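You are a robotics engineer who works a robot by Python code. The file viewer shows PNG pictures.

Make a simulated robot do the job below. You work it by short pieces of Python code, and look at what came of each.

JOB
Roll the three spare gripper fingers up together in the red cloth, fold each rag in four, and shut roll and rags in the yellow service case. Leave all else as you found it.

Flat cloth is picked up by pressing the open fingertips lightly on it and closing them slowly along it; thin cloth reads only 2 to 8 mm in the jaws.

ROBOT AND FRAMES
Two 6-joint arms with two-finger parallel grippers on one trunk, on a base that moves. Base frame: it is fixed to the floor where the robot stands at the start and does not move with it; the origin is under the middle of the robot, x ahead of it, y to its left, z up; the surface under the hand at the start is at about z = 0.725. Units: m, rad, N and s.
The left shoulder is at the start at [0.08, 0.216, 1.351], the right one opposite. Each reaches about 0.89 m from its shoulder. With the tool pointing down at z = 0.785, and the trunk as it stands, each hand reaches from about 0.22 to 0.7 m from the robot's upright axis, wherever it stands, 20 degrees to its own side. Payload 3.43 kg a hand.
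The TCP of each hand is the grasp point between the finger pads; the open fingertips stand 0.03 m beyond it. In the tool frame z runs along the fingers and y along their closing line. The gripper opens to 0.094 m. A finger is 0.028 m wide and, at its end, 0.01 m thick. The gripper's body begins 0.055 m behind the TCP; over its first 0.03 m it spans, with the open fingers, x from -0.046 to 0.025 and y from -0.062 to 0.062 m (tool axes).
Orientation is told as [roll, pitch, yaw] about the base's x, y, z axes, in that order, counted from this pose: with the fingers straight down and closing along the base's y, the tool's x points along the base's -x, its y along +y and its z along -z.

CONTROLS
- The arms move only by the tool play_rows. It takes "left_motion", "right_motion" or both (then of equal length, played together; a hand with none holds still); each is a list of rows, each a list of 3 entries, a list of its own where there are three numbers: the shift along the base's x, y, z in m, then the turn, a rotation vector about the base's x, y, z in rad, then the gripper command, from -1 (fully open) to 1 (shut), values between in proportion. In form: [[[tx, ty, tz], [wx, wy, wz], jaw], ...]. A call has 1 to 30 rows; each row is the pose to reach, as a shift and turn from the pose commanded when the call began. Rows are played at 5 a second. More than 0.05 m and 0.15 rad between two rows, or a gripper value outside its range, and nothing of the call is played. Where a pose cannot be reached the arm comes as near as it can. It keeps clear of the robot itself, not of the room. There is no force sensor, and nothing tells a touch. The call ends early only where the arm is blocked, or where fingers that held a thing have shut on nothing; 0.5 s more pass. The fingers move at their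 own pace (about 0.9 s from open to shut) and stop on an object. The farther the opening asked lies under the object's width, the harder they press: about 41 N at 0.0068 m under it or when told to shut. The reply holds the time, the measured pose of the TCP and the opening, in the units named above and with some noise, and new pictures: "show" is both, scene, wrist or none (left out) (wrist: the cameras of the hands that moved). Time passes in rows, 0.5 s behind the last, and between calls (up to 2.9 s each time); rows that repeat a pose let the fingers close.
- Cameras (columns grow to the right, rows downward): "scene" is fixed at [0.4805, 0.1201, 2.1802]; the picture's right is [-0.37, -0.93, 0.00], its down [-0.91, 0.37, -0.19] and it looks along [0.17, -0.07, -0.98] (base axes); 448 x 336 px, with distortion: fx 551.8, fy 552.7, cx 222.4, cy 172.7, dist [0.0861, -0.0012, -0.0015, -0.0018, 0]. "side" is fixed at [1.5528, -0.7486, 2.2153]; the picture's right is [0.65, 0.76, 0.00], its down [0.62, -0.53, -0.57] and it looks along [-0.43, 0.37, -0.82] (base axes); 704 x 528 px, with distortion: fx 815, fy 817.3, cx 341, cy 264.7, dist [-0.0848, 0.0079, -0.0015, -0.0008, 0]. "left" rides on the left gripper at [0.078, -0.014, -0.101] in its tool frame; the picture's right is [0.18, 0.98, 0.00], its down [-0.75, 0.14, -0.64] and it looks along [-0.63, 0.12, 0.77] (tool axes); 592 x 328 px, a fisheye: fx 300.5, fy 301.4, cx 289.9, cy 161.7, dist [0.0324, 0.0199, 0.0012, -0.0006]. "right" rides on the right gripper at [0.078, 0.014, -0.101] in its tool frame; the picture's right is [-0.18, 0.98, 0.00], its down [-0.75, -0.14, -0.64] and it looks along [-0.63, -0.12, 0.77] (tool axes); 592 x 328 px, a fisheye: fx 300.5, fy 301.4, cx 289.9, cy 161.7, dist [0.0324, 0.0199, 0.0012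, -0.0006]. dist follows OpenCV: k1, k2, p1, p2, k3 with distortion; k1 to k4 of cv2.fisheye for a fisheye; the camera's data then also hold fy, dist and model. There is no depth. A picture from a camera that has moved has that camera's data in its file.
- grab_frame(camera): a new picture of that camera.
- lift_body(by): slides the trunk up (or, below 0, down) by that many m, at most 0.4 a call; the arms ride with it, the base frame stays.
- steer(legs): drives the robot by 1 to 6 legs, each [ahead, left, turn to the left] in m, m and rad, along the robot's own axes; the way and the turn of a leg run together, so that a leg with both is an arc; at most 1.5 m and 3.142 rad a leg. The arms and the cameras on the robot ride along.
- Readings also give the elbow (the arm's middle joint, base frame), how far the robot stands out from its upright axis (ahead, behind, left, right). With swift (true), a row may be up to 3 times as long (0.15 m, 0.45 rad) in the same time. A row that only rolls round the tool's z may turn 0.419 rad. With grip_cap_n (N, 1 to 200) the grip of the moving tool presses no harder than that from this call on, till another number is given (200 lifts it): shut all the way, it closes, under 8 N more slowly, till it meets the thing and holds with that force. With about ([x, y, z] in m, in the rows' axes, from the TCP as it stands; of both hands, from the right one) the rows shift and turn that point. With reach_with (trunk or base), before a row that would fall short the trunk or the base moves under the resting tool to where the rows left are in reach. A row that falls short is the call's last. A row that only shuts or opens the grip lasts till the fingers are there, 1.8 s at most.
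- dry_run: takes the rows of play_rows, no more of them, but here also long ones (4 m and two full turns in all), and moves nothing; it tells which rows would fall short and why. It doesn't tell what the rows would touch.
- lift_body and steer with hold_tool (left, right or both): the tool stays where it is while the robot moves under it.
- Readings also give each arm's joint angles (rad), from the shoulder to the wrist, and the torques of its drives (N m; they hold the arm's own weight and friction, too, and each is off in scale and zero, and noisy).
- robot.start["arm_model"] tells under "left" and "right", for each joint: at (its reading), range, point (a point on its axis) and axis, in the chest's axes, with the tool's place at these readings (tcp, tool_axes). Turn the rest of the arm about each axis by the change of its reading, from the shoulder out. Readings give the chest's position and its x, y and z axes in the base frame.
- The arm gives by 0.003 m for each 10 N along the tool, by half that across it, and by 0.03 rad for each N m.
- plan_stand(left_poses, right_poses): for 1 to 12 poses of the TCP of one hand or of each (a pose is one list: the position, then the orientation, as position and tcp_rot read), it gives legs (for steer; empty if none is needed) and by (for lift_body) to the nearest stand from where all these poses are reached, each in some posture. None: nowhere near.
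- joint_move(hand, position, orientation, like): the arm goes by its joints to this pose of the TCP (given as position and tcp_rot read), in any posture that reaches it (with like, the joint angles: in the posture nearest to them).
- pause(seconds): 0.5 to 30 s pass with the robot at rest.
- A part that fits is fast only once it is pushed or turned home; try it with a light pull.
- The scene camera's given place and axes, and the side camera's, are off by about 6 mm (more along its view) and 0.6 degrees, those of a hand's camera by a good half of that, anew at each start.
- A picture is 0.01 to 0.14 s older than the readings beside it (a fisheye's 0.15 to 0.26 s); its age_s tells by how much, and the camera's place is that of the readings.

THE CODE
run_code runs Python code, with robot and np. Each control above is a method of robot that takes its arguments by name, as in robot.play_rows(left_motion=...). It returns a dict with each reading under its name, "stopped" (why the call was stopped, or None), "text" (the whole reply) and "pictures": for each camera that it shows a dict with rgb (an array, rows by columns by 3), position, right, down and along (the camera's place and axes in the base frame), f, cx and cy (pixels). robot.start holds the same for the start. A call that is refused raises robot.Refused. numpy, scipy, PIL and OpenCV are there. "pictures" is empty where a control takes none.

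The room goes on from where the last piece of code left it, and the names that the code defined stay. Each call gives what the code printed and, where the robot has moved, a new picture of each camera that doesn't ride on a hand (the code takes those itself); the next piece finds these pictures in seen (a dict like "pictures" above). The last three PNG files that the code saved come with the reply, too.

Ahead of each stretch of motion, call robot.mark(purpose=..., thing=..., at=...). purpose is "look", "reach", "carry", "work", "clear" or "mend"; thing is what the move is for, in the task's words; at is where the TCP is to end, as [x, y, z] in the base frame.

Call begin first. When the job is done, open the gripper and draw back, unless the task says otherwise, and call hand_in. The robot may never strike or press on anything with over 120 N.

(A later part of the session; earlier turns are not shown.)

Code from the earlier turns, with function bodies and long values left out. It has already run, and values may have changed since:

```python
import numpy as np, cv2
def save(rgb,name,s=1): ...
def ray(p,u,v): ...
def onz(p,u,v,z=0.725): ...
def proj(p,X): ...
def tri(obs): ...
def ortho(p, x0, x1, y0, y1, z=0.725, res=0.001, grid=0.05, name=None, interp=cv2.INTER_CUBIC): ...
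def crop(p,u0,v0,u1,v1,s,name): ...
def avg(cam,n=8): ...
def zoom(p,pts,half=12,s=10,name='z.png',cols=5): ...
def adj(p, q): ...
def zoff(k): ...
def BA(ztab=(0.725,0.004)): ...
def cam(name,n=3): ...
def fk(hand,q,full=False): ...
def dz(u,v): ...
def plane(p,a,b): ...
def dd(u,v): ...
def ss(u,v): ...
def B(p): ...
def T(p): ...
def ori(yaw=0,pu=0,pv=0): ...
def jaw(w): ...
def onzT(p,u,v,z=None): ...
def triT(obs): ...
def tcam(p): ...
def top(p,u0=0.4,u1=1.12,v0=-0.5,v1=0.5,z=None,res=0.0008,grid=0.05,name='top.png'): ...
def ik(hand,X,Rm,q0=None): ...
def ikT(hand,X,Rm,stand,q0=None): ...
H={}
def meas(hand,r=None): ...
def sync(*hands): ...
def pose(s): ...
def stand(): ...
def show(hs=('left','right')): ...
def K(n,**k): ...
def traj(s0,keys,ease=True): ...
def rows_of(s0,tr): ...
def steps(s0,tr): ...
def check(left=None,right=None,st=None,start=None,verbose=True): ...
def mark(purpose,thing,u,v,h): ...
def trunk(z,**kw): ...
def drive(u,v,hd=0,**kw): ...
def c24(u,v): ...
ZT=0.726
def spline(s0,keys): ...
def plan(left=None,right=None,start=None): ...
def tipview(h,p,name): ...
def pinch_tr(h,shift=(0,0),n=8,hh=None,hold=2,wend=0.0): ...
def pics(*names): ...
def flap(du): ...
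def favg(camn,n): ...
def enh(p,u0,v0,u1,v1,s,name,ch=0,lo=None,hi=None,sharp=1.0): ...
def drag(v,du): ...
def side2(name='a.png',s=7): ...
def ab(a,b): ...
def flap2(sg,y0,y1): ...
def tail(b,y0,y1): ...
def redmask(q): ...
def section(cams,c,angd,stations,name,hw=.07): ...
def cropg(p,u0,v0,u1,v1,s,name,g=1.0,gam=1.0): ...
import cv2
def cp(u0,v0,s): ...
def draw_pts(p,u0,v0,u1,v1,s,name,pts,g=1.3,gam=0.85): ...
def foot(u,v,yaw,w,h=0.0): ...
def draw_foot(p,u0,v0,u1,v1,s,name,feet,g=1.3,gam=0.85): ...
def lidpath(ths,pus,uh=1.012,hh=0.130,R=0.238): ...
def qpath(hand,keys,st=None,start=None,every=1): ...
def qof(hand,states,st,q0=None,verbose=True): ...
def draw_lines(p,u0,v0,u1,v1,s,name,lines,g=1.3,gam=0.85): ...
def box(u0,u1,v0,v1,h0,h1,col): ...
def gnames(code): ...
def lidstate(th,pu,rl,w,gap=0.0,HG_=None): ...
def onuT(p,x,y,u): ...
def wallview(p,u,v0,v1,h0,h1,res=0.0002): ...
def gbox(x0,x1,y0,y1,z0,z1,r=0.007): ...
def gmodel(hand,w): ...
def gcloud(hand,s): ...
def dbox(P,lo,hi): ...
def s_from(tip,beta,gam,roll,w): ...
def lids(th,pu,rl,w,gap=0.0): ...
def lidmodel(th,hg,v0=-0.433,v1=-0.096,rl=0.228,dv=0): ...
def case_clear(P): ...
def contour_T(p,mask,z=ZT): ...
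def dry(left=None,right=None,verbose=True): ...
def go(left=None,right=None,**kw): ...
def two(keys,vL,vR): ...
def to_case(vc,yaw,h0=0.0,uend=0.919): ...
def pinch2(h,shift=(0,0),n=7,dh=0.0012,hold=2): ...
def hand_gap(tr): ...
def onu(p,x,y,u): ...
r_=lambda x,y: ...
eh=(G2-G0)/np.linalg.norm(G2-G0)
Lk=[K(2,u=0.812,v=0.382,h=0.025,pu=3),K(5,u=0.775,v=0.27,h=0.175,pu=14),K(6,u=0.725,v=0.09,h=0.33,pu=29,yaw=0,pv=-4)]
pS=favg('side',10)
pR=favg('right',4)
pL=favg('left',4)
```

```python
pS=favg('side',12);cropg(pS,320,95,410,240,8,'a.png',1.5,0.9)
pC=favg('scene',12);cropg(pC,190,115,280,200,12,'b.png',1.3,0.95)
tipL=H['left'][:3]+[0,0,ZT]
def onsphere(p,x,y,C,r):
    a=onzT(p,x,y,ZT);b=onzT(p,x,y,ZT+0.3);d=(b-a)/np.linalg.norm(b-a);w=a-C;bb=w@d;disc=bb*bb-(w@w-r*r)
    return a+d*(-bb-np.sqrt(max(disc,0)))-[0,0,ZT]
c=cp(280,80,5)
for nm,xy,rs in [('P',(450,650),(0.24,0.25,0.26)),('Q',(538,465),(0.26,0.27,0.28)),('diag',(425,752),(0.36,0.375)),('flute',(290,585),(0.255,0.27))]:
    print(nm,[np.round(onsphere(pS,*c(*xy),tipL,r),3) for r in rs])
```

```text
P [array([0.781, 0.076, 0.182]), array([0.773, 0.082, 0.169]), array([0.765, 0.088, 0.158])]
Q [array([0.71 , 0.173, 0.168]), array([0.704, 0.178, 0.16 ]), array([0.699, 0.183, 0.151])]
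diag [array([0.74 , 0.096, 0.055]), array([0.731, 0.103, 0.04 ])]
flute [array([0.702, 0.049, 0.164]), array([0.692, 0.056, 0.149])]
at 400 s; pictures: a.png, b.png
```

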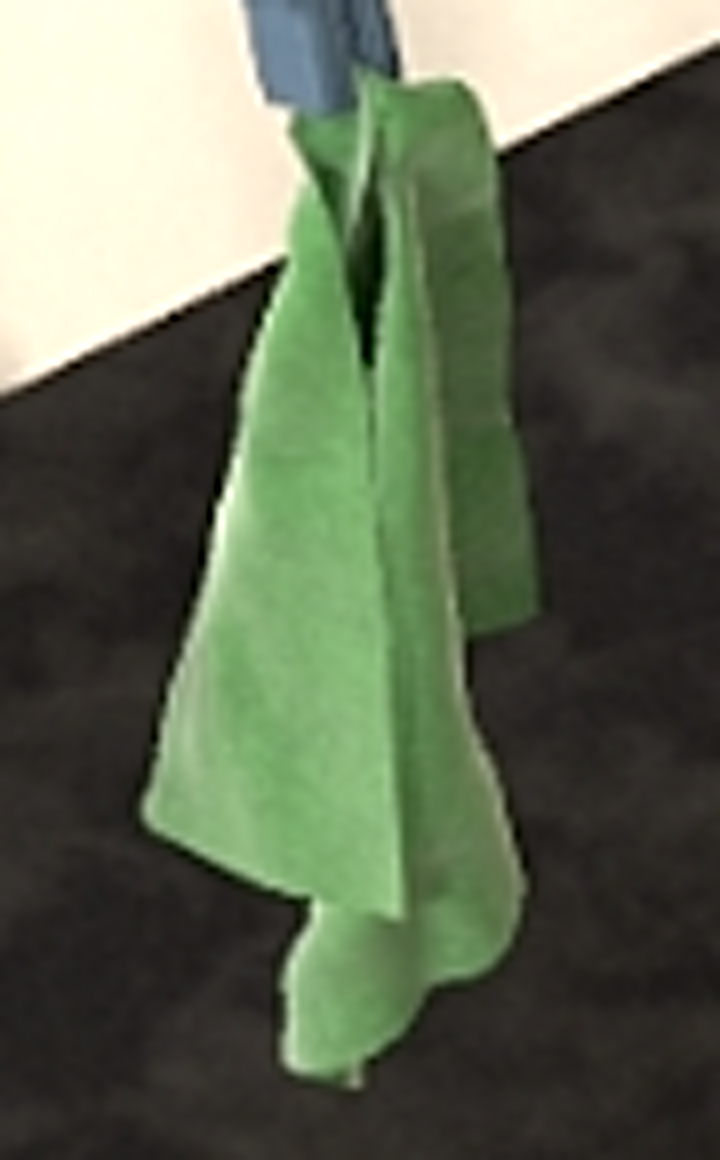

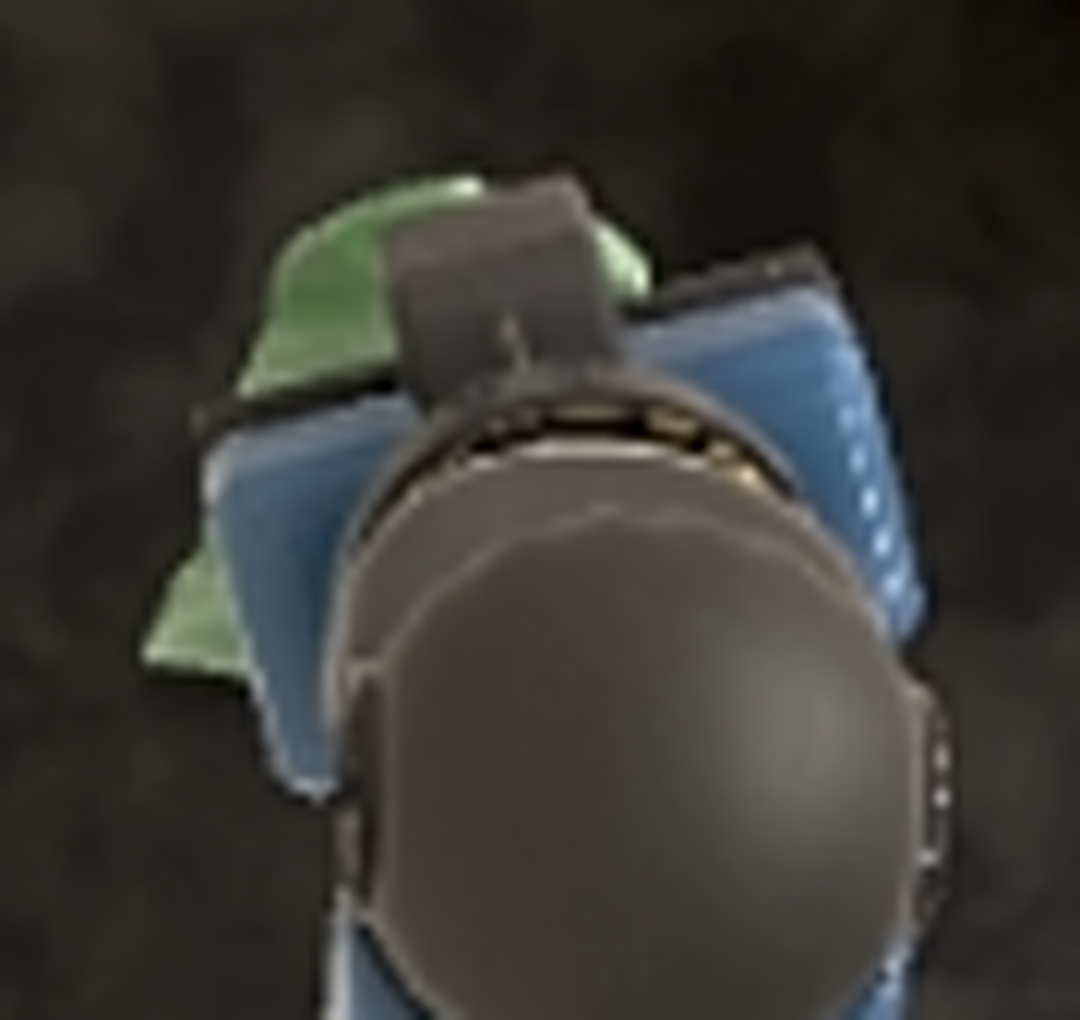

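```python
Lk=[K(20,u=0.71,v=0.12,h=0.418,yaw=-168,pu=27,pv=-2)]
Rk=[K(4),K(16,u=0.735,v=-0.06,h=0.215,yaw=90,pu=0,pv=48,w=0.05)]
print(check(Lk,Rk),dry(Lk,Rk))
tr,n=plan(Lk,Rk);print(min(hand_gap(tr)),min(case_clear(np.vstack(gcloud('right',s))) for s in tr['right']))
print(np.round(ori(90,0,48),2))
qof('right',[[0.745,0.05,0.165,90,0,48,0.05],[0.73,-0.07,0.29,90,12,10,0]],stand())
```

```text
left rows 25 step 0.002 0.147 unreach [] 0.0 elbowq 2.42..2.47 wristq -1.99 roll -2.70..0.23 elbow zmin 1.13 vmax 0.20
right rows 25 step 0.007 0.065 unreach [] 0.0 elbowq 1.50..1.91 wristq -1.63 roll -1.59..-0.92 elbow zmin 1.13 vmax -0.22
dry: every row is in reach
True True
0.163 0.07611846044927519
[[-0.   -1.    0.  ]
 [-0.67  0.    0.74]
 [-0.74  0.   -0.67]]
[7.45e-01 5.00e-02 1.65e-01 9.00e+01 0.00e+00 4.80e+01] q [-0.25  0.17  1.21  0.86 -1.26 -1.54] e0.000 el [ 0.45 -0.2   1.14] wr [ 0.74 -0.12  1.05]
[ 7.3e-01 -7.0e-02  2.9e-01  9.0e+01  1.2e+01  1.0e+01] q [-0.34  0.02  2.01  0.1  -1.78 -1.2 ] e0.000 el [ 0.4  -0.21  1.13] wr [ 0.68 -0.11  1.24]
at 400 s; pictures: scene, side
```

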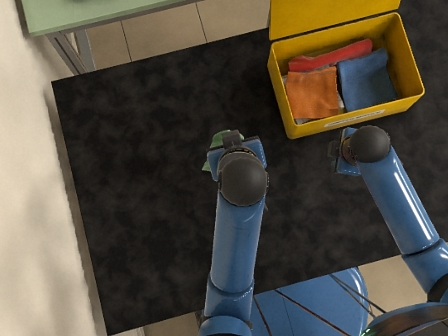

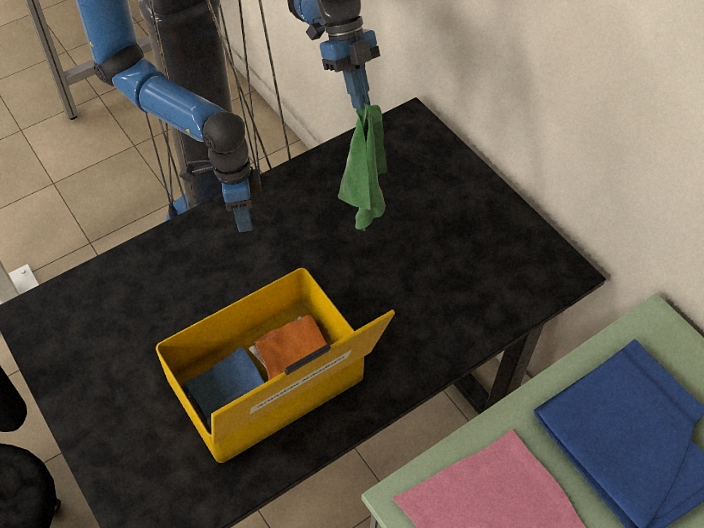

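```python
mark('reach','green rag',0.735,-0.06,0.215)
go(Lk,Rk)
pS=favg('side',3)
pS=favg('side',8);cropg(pS,290,85,420,260,6,'a.png',1.5,0.9)
pR=favg('right',4);cropg(pR,0,0,592,328,2,'r.png',1.1,0.95)
pC=favg('scene',8);cropg(pC,190,110,320,210,9,'b.png',1.3,0.95)
```

```text
left meas [0.7108, 0.12, 0.4187, -168.0, 27.2, -2.1, 0.0022] err mm [ 0.8 -0.   0.7] tq [0.01, 6.21, 0.03, 5.78, -0.11, 0.61, 0.04]
right meas [0.7354, -0.0607, 0.2153, 90.0, 0.3, 48.0, 0.05] err mm [ 0.4 -0.7  0.3] tq [0.0, 8.7, 0.84, 6.79, 0.66, -0.02, -0.08]
t 405.6 stand [ 0.276 -0.009 -0.027  1.495] stopped None
at 407 s; pictures: scene, side, a.png, r.png, b.png
```

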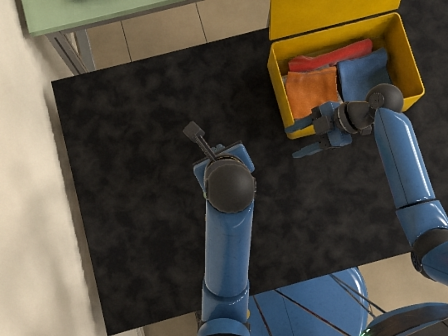

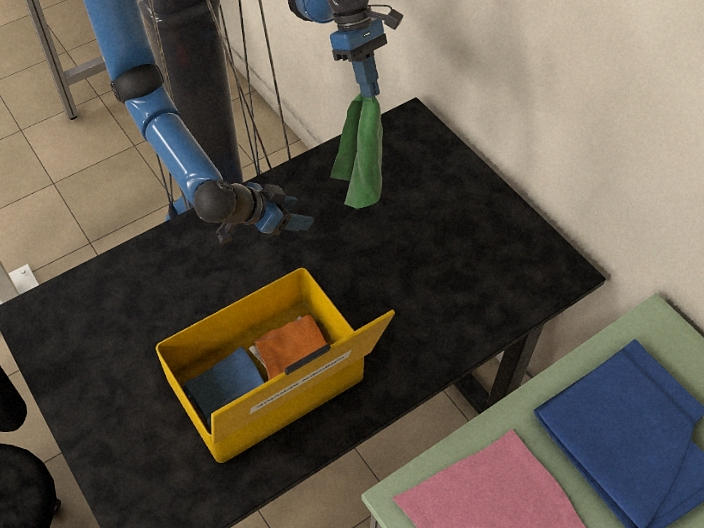

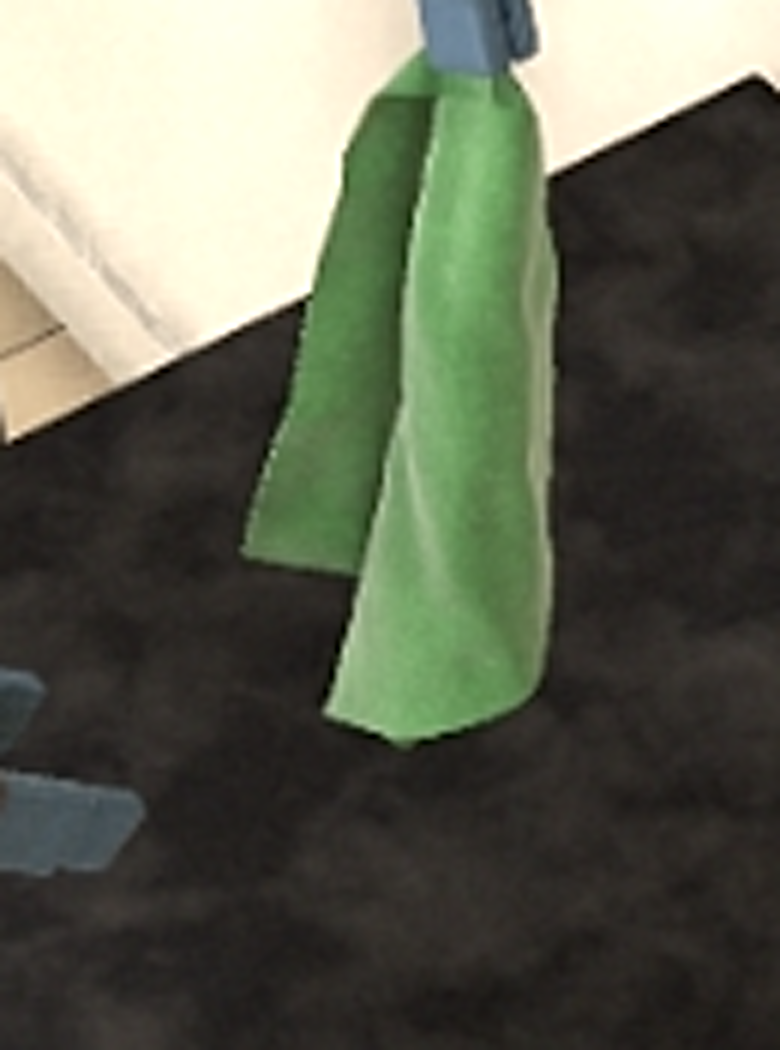

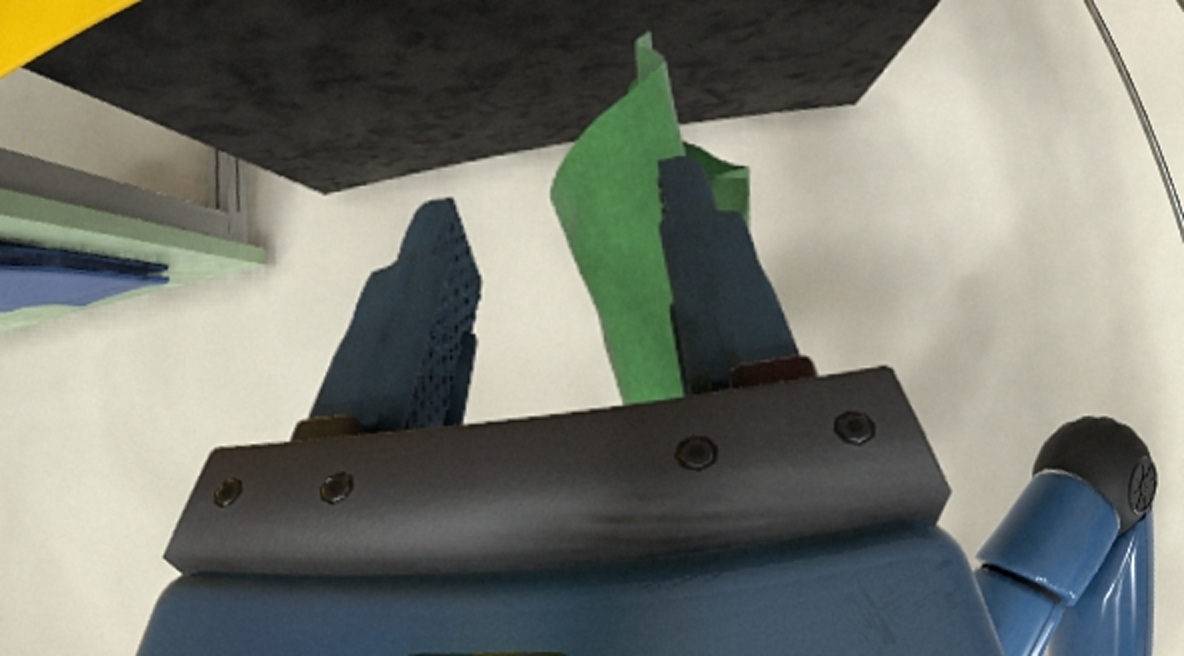

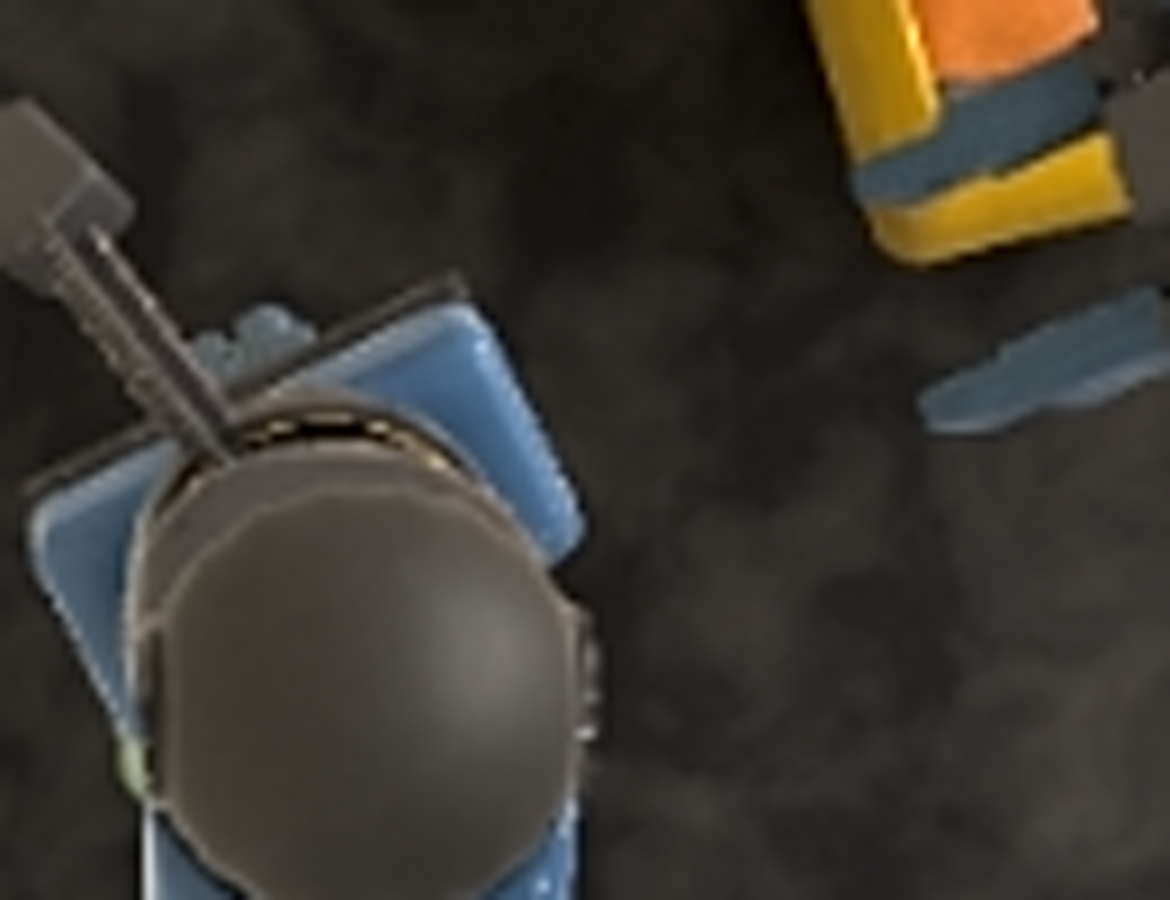

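```python
pS=favg('side',10);pR=favg('right',8)
cropg(pR,260,0,400,140,8,'r.png',1.3,0.9);cropg(pS,320,140,395,215,14,'a.png',1.6,0.9)
a=cp(290,85,6)
print(triT([(pS,*a(242,553)),(pR,*r_(749,168))]))
print(triT([(pS,*a(325,714)),(pR,*r_(665,60))]),triT([(pS,*a(405,748)),(pR,*r_(650,32))]))
tipL=H['left'][:3]+[0,0,ZT]
print([np.round(onsphere(pS,*a(242,553),tipL,r),3) for r in (0.26,0.27,0.28)])
```

```text
(array([0.65979824, 0.05934213, 0.90436888]), [0.0014, 0.0014])
(array([0.68913201, 0.07436005, 0.83617824]), [0.0, 0.0]) (array([0.69252438, 0.10791281, 0.79918612]), [0.0015, 0.0015])
[array([0.652, 0.063, 0.171]), array([0.645, 0.068, 0.161]), array([0.638, 0.073, 0.152])]
at 407 s; pictures: r.png, a.png
```

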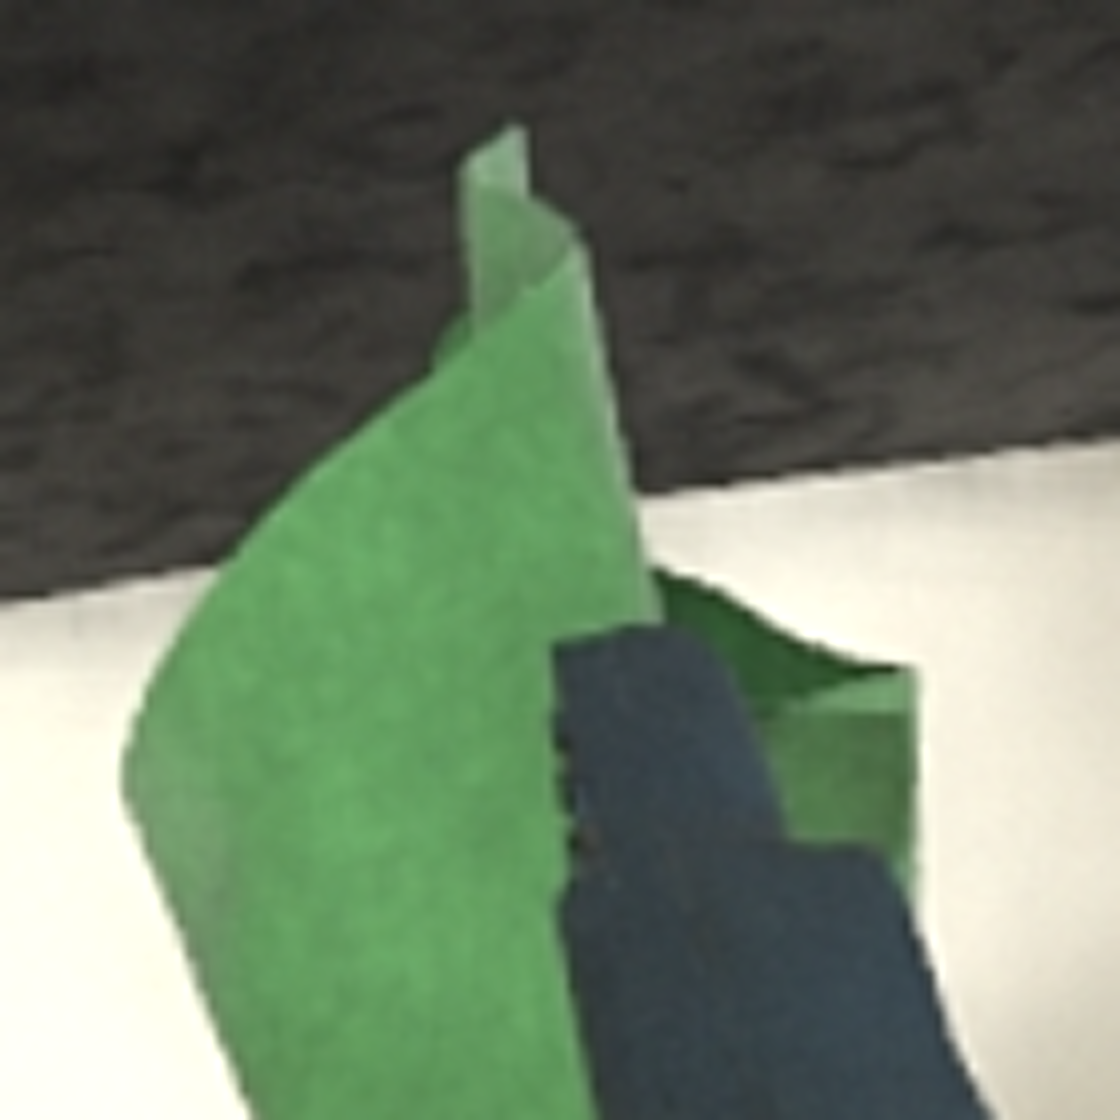

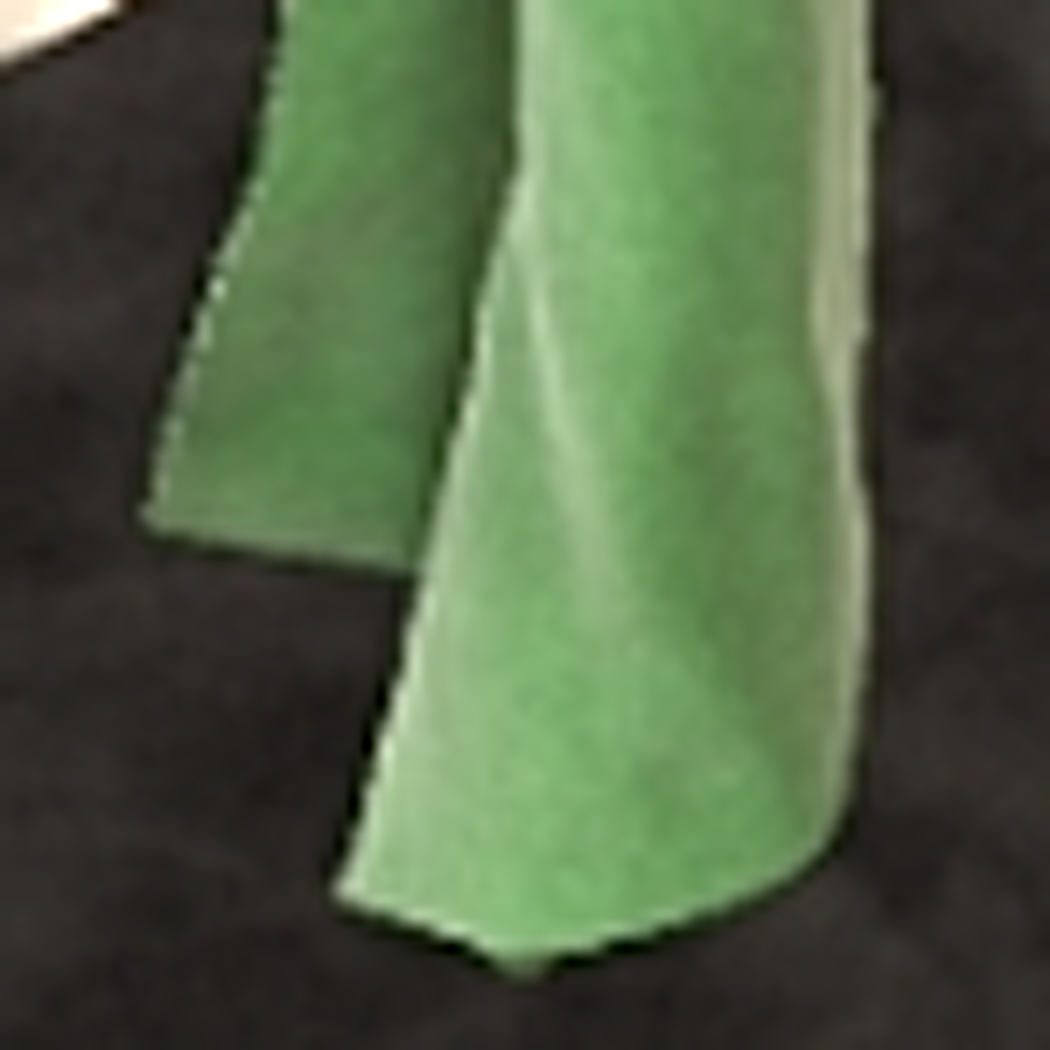

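```python
def ray(p,x,y):
    a=onzT(p,x,y,ZT);b=onzT(p,x,y,ZT+0.1);d=a-b;return d/np.linalg.norm(d)
def linedir(o1,o2):
    n1=np.cross(ray(o1[0],*o1[1]),ray(o1[0],*o1[2]));n2=np.cross(ray(o2[0],*o2[1]),ray(o2[0],*o2[2]));d=np.cross(n1,n2);return d/np.linalg.norm(d)
rr=cp(260,0,8);aa=cp(320,140,14)
Qp=triT([(pS,*aa(140,522)),(pR,*rr(918,668))]);print(Qp)
Qp=Qp[0]-[0,0,ZT]
def along_edge(p1,a1,p2,b0,b1):
    # 3D point on the ray of p1 through a1 that lies on the image line b0-b1 of p2
    best=None
    for z in np.arange(0.08,0.40,0.0005):
        X=onzT(p1,*a1,ZT+z);q=np.array(proj(p2,B(X))).ravel();t=np.array(b1)-np.array(b0);e=abs(t[0]*(q[1]-b0[1])-t[1]*(q[0]-b0[0]))/np.linalg.norm(t)
        if best is None or e<best[0]: best=(e,X-[0,0,ZT],q)
    return best
print(along_edge(pS,aa(280,548),pR,rr(918,668),rr(790,640)))
print(along_edge(pS,aa(412,575),pR,rr(790,640),rr(655,568)))
print(along_edge(pS,aa(205,315),pR,rr(918,668),rr(912,900)))
print(along_edge(pS,aa(450,480),pR,rr(585,245),rr(660,615)))
```

```text
Traceback (most recent call last):
  File "code203", line 2, in ray
    a=onzT(p,x,y,ZT);b=onzT(p,x,y,ZT+0.1);d=a-b;return d/np.linalg.norm(d)
  File "code2", line 12, in onz
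    o,d=ray(p,u,v); return o+d*(z-o[2])/d[2]
        ~~~^^^^^^^
  File "code203", line 2, in ray
    a=onzT(p,x,y,ZT);b=onzT(p,x,y,ZT+0.1);d=a-b;return d/np.linalg.norm(d)
  File "code2", line 12, in onz
    o,d=ray(p,u,v); return o+d*(z-o[2])/d[2]
        ~~~^^^^^^^
RecursionError: maximum recursion depth exceeded
at 407 s; pictures: none, as the robot has not moved
```

```python
import gc, types
olds=[o for o in gc.get_objects() if isinstance(o,types.FunctionType) and o.__name__=='ray'];print(olds,[o.__code__.co_filename for o in olds])
print({k:(v if k not in('rgb','f32') else None) for k,v in pR.items()})
print({k:(v if k not in('rgb','f32') else None) for k,v in pS.items()})
```

```text
[<function ray at 0x7f541a120400>] ['code203']
{'position': array([ 0.68749779, -0.29046339,  0.97527929]), 'right': array([-0.96263419,  0.23433065,  0.13582598]), 'down': array([0.14175466, 0.00835099, 0.98990219]), 'along': array([ 0.23078911,  0.97209748, -0.04128004]), 'f': 300.5, 'cx': 289.9, 'cy': 161.7, 'fy': 301.4, 'dist': array([ 0.0324,  0.0199,  0.0012, -0.0006]), 'model': 'fisheye', 'age_s': 0.206, 'rgb': None, 'f32': None}
{'position': array([ 1.54789768, -0.74490625,  2.21233872]), 'right': array([0.65137216, 0.75869522, 0.00082623]), 'down': array([ 0.62046945, -0.5320333 , -0.57618321]), 'along': array([-0.43672881,  0.37579357, -0.81733973]), 'f': 815.0, 'cx': 341.0, 'cy': 264.7, 'fy': 817.3, 'dist': array([-0.0848,  0.0079, -0.0015, -0.0008,  0.    ]), 'model': 'radial', 'age_s': 0.025, 'rgb': None, 'f32': None}
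at 407 s; pictures: none, as the robot has not moved
```

```python
def ray(p,u,v):
    Rm=np.array([p['right'],p['down'],p['along']])
    if p['model']=='fisheye':
        x=(u-p['cx'])/p['f'];y=(v-p['cy'])/p['fy'];td=np.hypot(x,y);k=p['dist'];th=td
        for _ in range(30): th=td/(1+k[0]*th**2+k[1]*th**4+k[2]*th**6+k[3]*th**8)
        s=np.sin(th)/max(td,1e-12);dc=np.array([x*s,y*s,np.cos(th)])
    else:
        Km=np.array([[p['f'],0,p['cx']],[0,p['fy'],p['cy']],[0,0,1.]])
        q=cv2.undistortPoints(np.array([[[u,v]]],float),Km,np.array(p['dist'],float)).ravel();dc=np.array([q[0],q[1],1.])
    dd=np.linalg.solve(Rm,dc);return np.array(p['position'],float),dd/np.linalg.norm(dd)
for p_ in (pR,pS,pC):
    o_,d_=ray(p_,100,60);print(proj(p_,o_+0.5*d_))
print(triT([(pS,*cp(290,85,6)(242,553)),(pR,*r_(749,168))]))
rr=cp(260,0,8);aa=cp(320,140,14)
Qp=triT([(pS,*aa(140,522)),(pR,*rr(918,668))]);print(Qp)
Qp=Qp[0]-[0,0,ZT]
def along_edge(p1,a1,p2,b0,b1):
    best=None
    for z in np.arange(0.08,0.40,0.0005):
        X=onzT(p1,*a1,ZT+z);q=np.array(proj(p2,B(X))).ravel();t=np.array(b1)-np.array(b0);e=abs(t[0]*(q[1]-b0[1])-t[1]*(q[0]-b0[0]))/np.linalg.norm(t)
        if best is None or e<best[0]: best=(round(e,2),np.round(X-[0,0,ZT],4),np.round((q-[260,0])*8))
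    return best
print(along_edge(pS,aa(280,548),pR,rr(918,668),rr(790,640)))
print(along_edge(pS,aa(412,575),pR,rr(790,640),rr(655,568)))
print(along_edge(pS,aa(205,315),pR,rr(918,668),rr(912,900)))
print(along_edge(pS,aa(450,480),pR,rr(585,245),rr(660,615)))
```

```text
[[100.  60.]]
[[100.00000001  60.00000001]]
[[100.  60.]]
(array([0.65979578, 0.0594236 , 0.9043668 ]), [0.0014, 0.0014])
(array([0.65956174, 0.05873053, 0.9040435 ]), [0.0017, 0.0017])
(np.float64(0.14), array([0.6665, 0.0788, 0.168 ]), array([834., 646.]))
(np.float64(0.21), array([0.6742, 0.0981, 0.1565]), array([746., 613.]))
(np.float64(0.06), array([0.6721, 0.0617, 0.236 ]), array([ 902., 1183.]))
(np.float64(0.12), array([0.685 , 0.0973, 0.189 ]), array([708., 859.]))
at 407 s; pictures: none, as the robot has not moved
```

```python
from scipy.optimize import least_squares
zd=np.array([0.36,0.77,-0.53]);zd/=np.linalg.norm(zd);nn=np.array([0.90,-0.40,-0.10]);nn-=zd*(nn@zd);nn/=np.linalg.norm(nn)
sol=least_squares(lambda x:np.r_[ori(*x)[:,2]-zd,ori(*x)[:,1]+nn],[90,10,48]).x;print(sol,np.round(ori(*sol),2))
up=-ori(*sol)[:,0];print('up',up)
gt=Qp+0.02*zd+0.013*up;pre=gt-0.042*zd;print(gt,pre)
Rk=[K(7,u=pre[0],v=pre[1],h=pre[2],yaw=sol[0],pu=sol[1],pv=sol[2],w=0.036)]
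print(check(None,Rk+[K(3,u=gt[0],v=gt[1],h=gt[2])]),dry(None,Rk+[K(3,u=gt[0],v=gt[1],h=gt[2])]))
mark('reach','green rag',*gt)
go(None,Rk)
pS=favg('side',6);cropg(pS,290,125,400,235,9,'a.png',1.5,0.9)
pR=favg('right',4);cropg(pR,150,0,450,220,4,'r.png',1.2,0.95)
```

```text
[60.59286907 24.5881033  52.59122496] [[-0.29 -0.89  0.36]
 [-0.45  0.46  0.77]
 [-0.85  0.06 -0.53]]
up [0.29214713 0.44580243 0.8461148 ]
[0.67054745 0.07989985 0.17846097] [0.65545308 0.04761469 0.20068322]
right rows 10 step 0.025 0.100 unreach [] 0.0 elbowq 1.55..1.74 wristq -1.52 roll -1.53..-1.11 elbow zmin 1.13 vmax -0.22
dry: every row is in reach
True True
right meas [0.6557, 0.047, 0.2008, 60.4, 24.9, 52.6, 0.037] err mm [ 0.2 -0.6  0.1] tq [0.52, 2.85, 0.74, 6.99, 0.58, 0.28, -0.13]
t 409.1 stand [ 0.276 -0.009 -0.027  1.495] stopped None
at 409 s; pictures: scene, side, a.png, r.png
```

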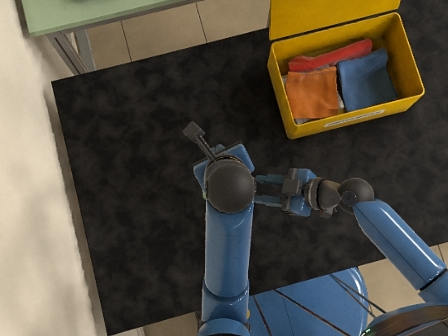

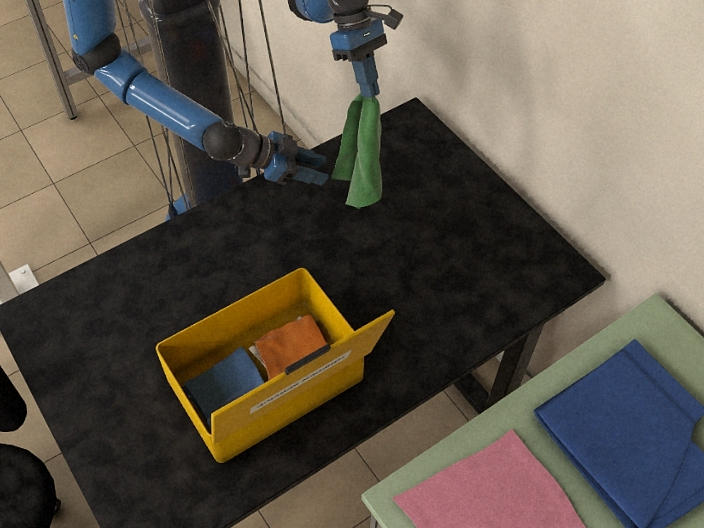

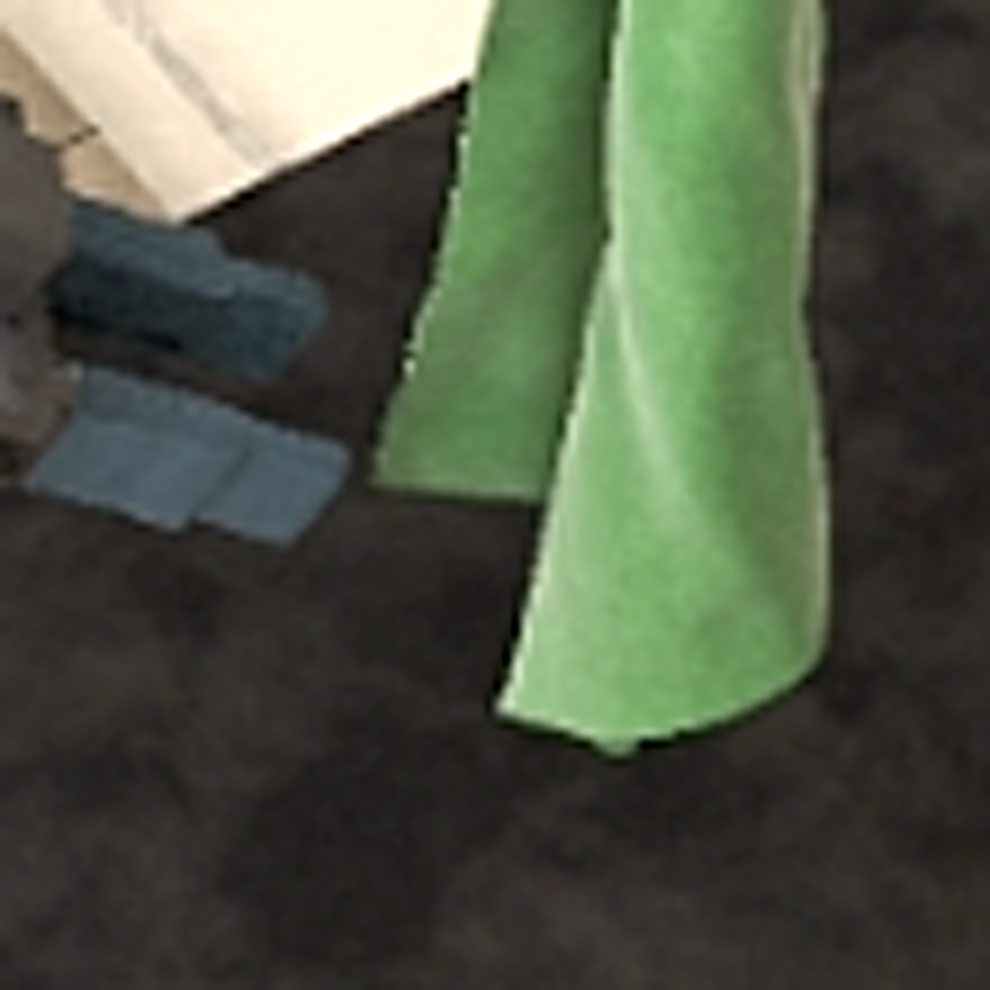

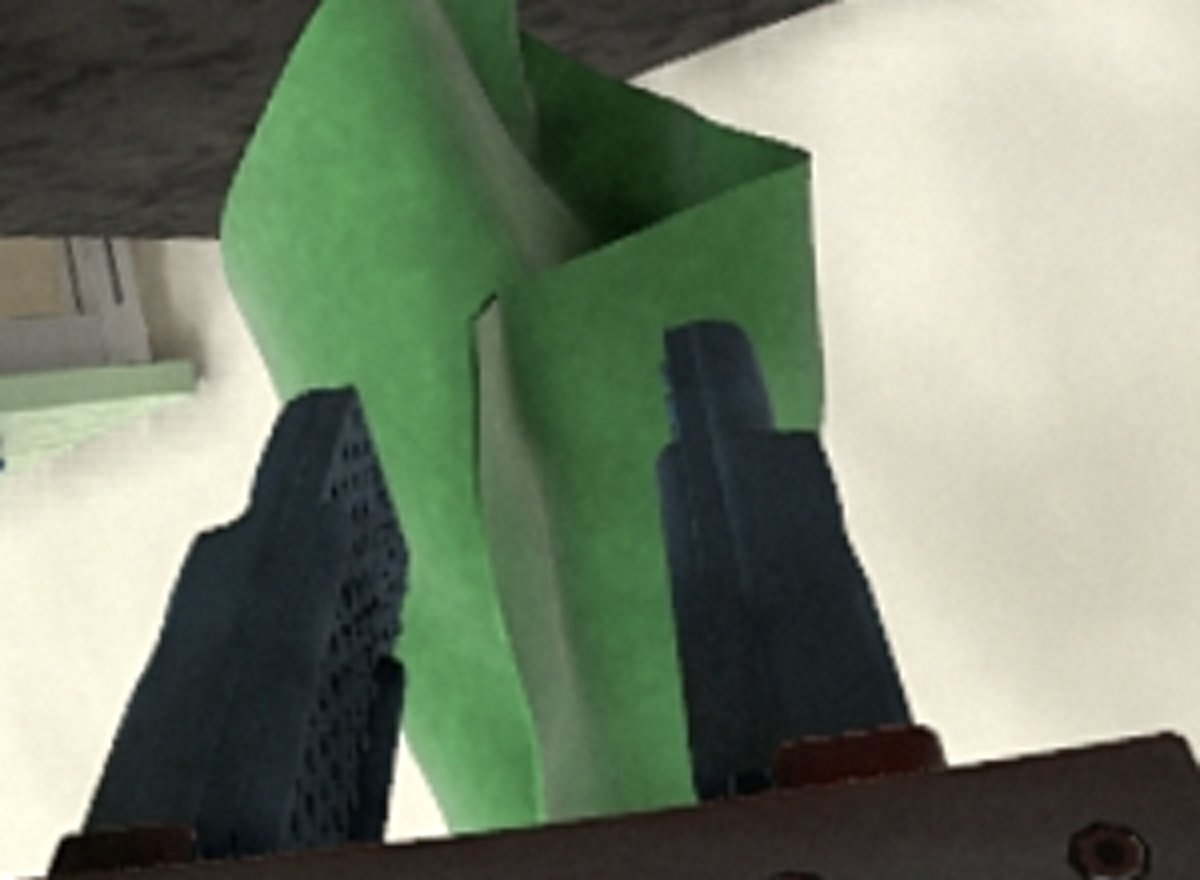

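```python
res=triT([(pS,*cp(290,125,9)(372,483)),(pR,*cp(150,0,4)(476,318))]);print(res)
Qp=res[0]-[0,0,ZT];Rm_=ori(*H['right'][3:6]);print('tool coords',Rm_.T@(Qp-H['right'][:3]))
print(along_edge(pS,cp(290,125,9)(470,492),pR,cp(150,0,4)(476,318),cp(150,0,4)(540,268)))
print(along_edge(pS,cp(290,125,9)(412,370),pR,cp(150,0,4)(474,340),cp(150,0,4)(482,520)))
```

```text
(array([0.66566663, 0.05716163, 0.90807009]), [0.0003, 0.0003])
tool coords [ 0.00850894 -0.00587109  0.02085755]
(np.float64(0.19), array([0.6766, 0.0777, 0.1765]), array([104., 604.]))
(np.float64(0.24), array([0.6798, 0.0593, 0.2335]), array([  97., 1349.]))
at 409 s; pictures: none, as the robot has not moved
```

```python
gt=H['right'][:3]+Rm_@np.array([-0.002,-0.006,0.040]);mid=H['right'][:3]+Rm_@np.array([-0.001,-0.005,0.016])
go(None,[K(1,u=mid[0],v=mid[1],h=mid[2],w=0.032),K(2,u=gt[0],v=gt[1],h=gt[2],w=0.026),K(1,w=0.0)])
pS=favg('side',6);cropg(pS,290,125,400,235,9,'a.png',1.5,0.9)
pR=favg('right',4);cropg(pR,150,0,450,220,4,'r.png',1.2,0.95)
```

```text
right meas [0.6758, 0.0762, 0.1807, 60.5, 24.8, 52.6, 0.002] err mm [ 0.1 -0.3 -0.2] tq [0.15, 4.58, 0.78, 7.25, 0.45, 0.34, -0.09]
t 410.7 stand [ 0.276 -0.009 -0.027  1.495] stopped None
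at 411 s; pictures: scene, side, a.png, r.png
```

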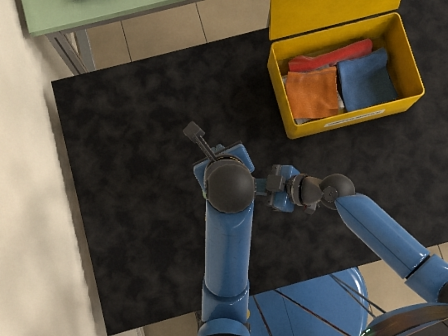

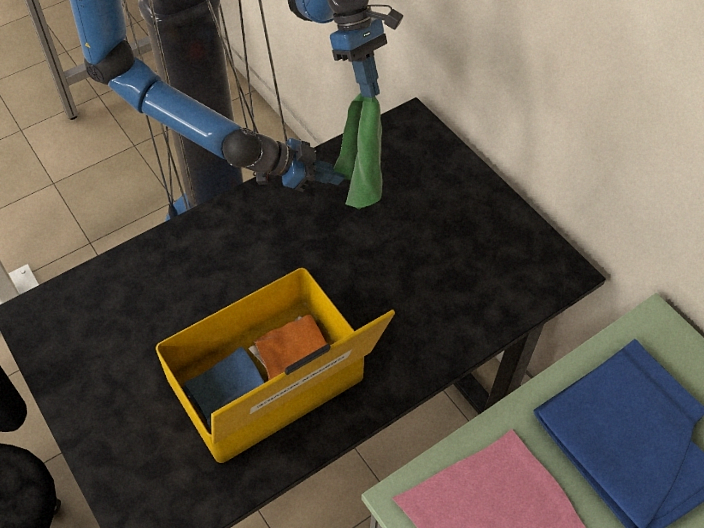

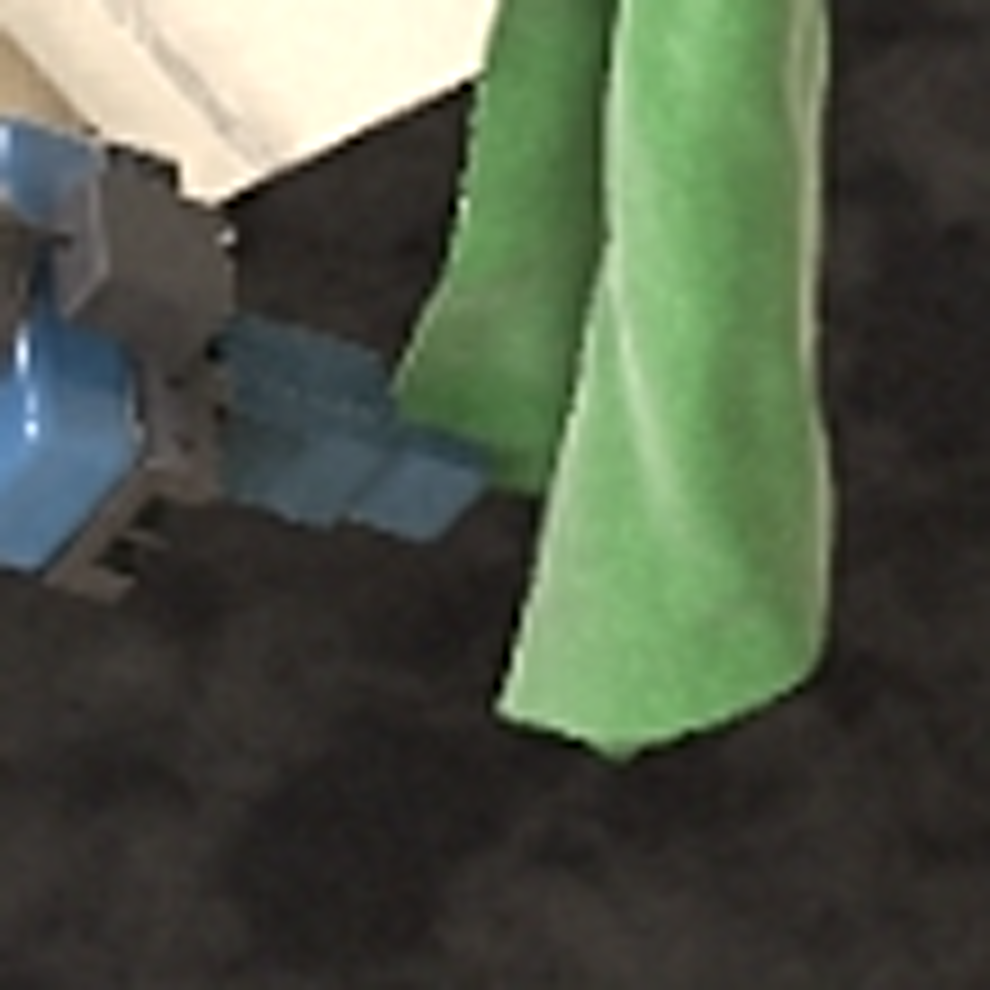

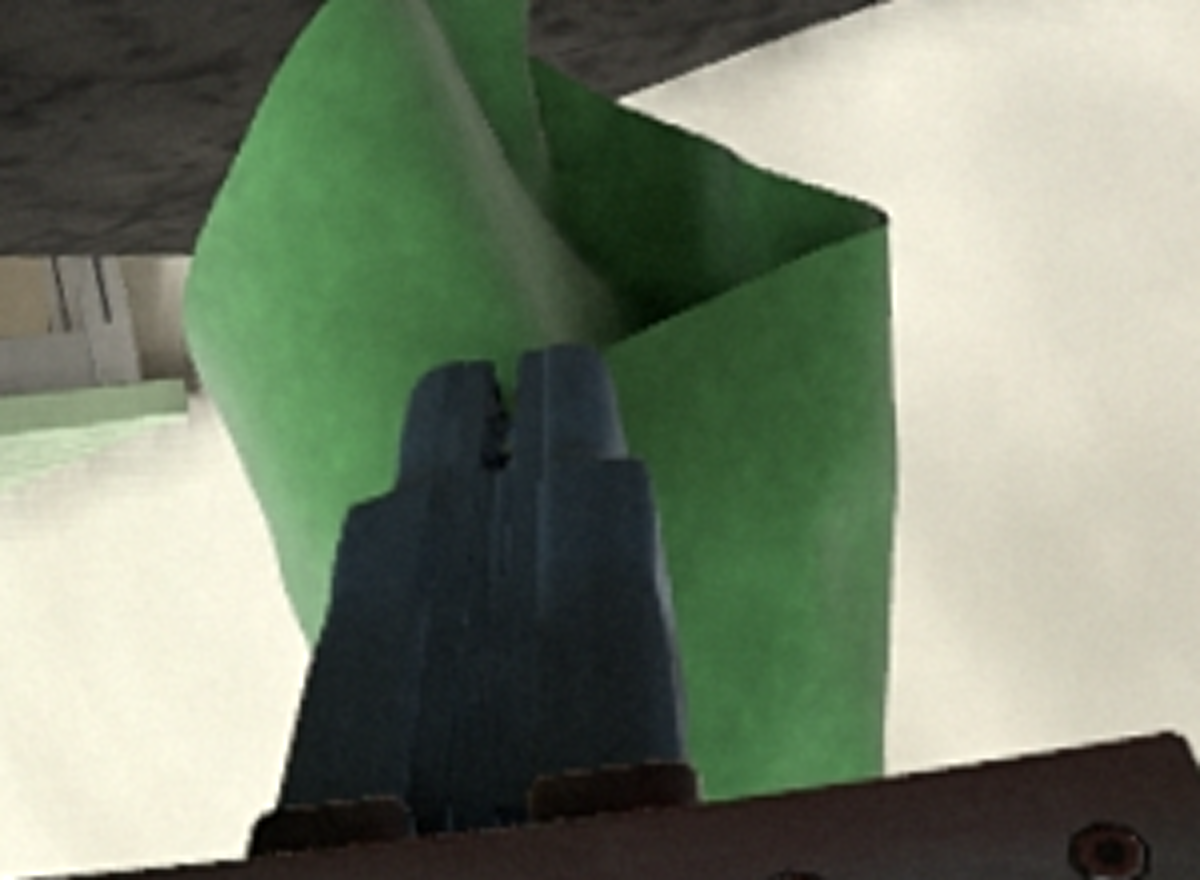

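```python
Lk=[K(6,u=0.718,v=0.168,h=0.37,yaw=-130,pu=22,pv=-1),K(6,u=0.725,v=0.184,h=0.295,yaw=-90,pu=14,pv=0)]
Rk=[K(6,u=0.70,v=-0.012,h=0.225,yaw=75,pu=19,pv=30),K(6,u=0.725,v=-0.071,h=0.29,yaw=90,pu=14,pv=4)]
print(check(Lk,Rk),dry(Lk,Rk))
tr,n=plan(Lk,Rk);print(min(hand_gap(tr)),[float(round(np.linalg.norm(a[:3]-b[:3]),3)) for a,b in zip(tr['left'],tr['right'])],min(case_clear(np.vstack(gcloud('right',s))) for s in tr['right']))
assert min(hand_gap(tr))>0.04
mark('work','green rag',0.725,0.056,0.29)
go(Lk,Rk)
pS=favg('side',3);pS=favg('side',8);cropg(pS,270,115,440,290,6,'a.png',1.5,0.9)
pR=favg('right',3);cropg(pR,0,0,592,328,2,'r.png',1.1,0.95)
pL=favg('left',3);cropg(pL,0,0,592,328,2,'l.png',1.2,0.95)
```

```text
left rows 12 step 0.015 0.141 unreach [] 0.0 elbowq 2.12..2.46 wristq -1.98 roll -2.63..-1.51 elbow zmin 1.13 vmax 0.21
right rows 12 step 0.019 0.110 unreach [] 0.0 elbowq 1.63..2.03 wristq -1.79 roll -1.17..-1.00 elbow zmin 1.13 vmax -0.21
dry: every row is in reach
True True
0.164 [0.237, 0.231, 0.228, 0.228, 0.23, 0.232, 0.232, 0.232, 0.236, 0.242, 0.249, 0.255] 0.13691096137080863
left meas [0.7259, 0.1841, 0.2953, -89.6, 14.1, 0.2, 0.0022] err mm [0.9 0.1 0.3] tq [0.11, 7.45, 0.09, 6.67, -0.24, 0.36, 0.02]
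right meas [0.7253, -0.0715, 0.2909, 90.0, 14.0, 4.2, 0.002] err mm [ 0.3 -0.5  0.9] tq [0.41, 7.26, 0.69, 6.62, -0.2, 0.35, -0.1]
t 414.0 stand [ 0.276 -0.009 -0.027  1.495] stopped None
at 416 s; pictures: scene, side, a.png, r.png, l.png
```

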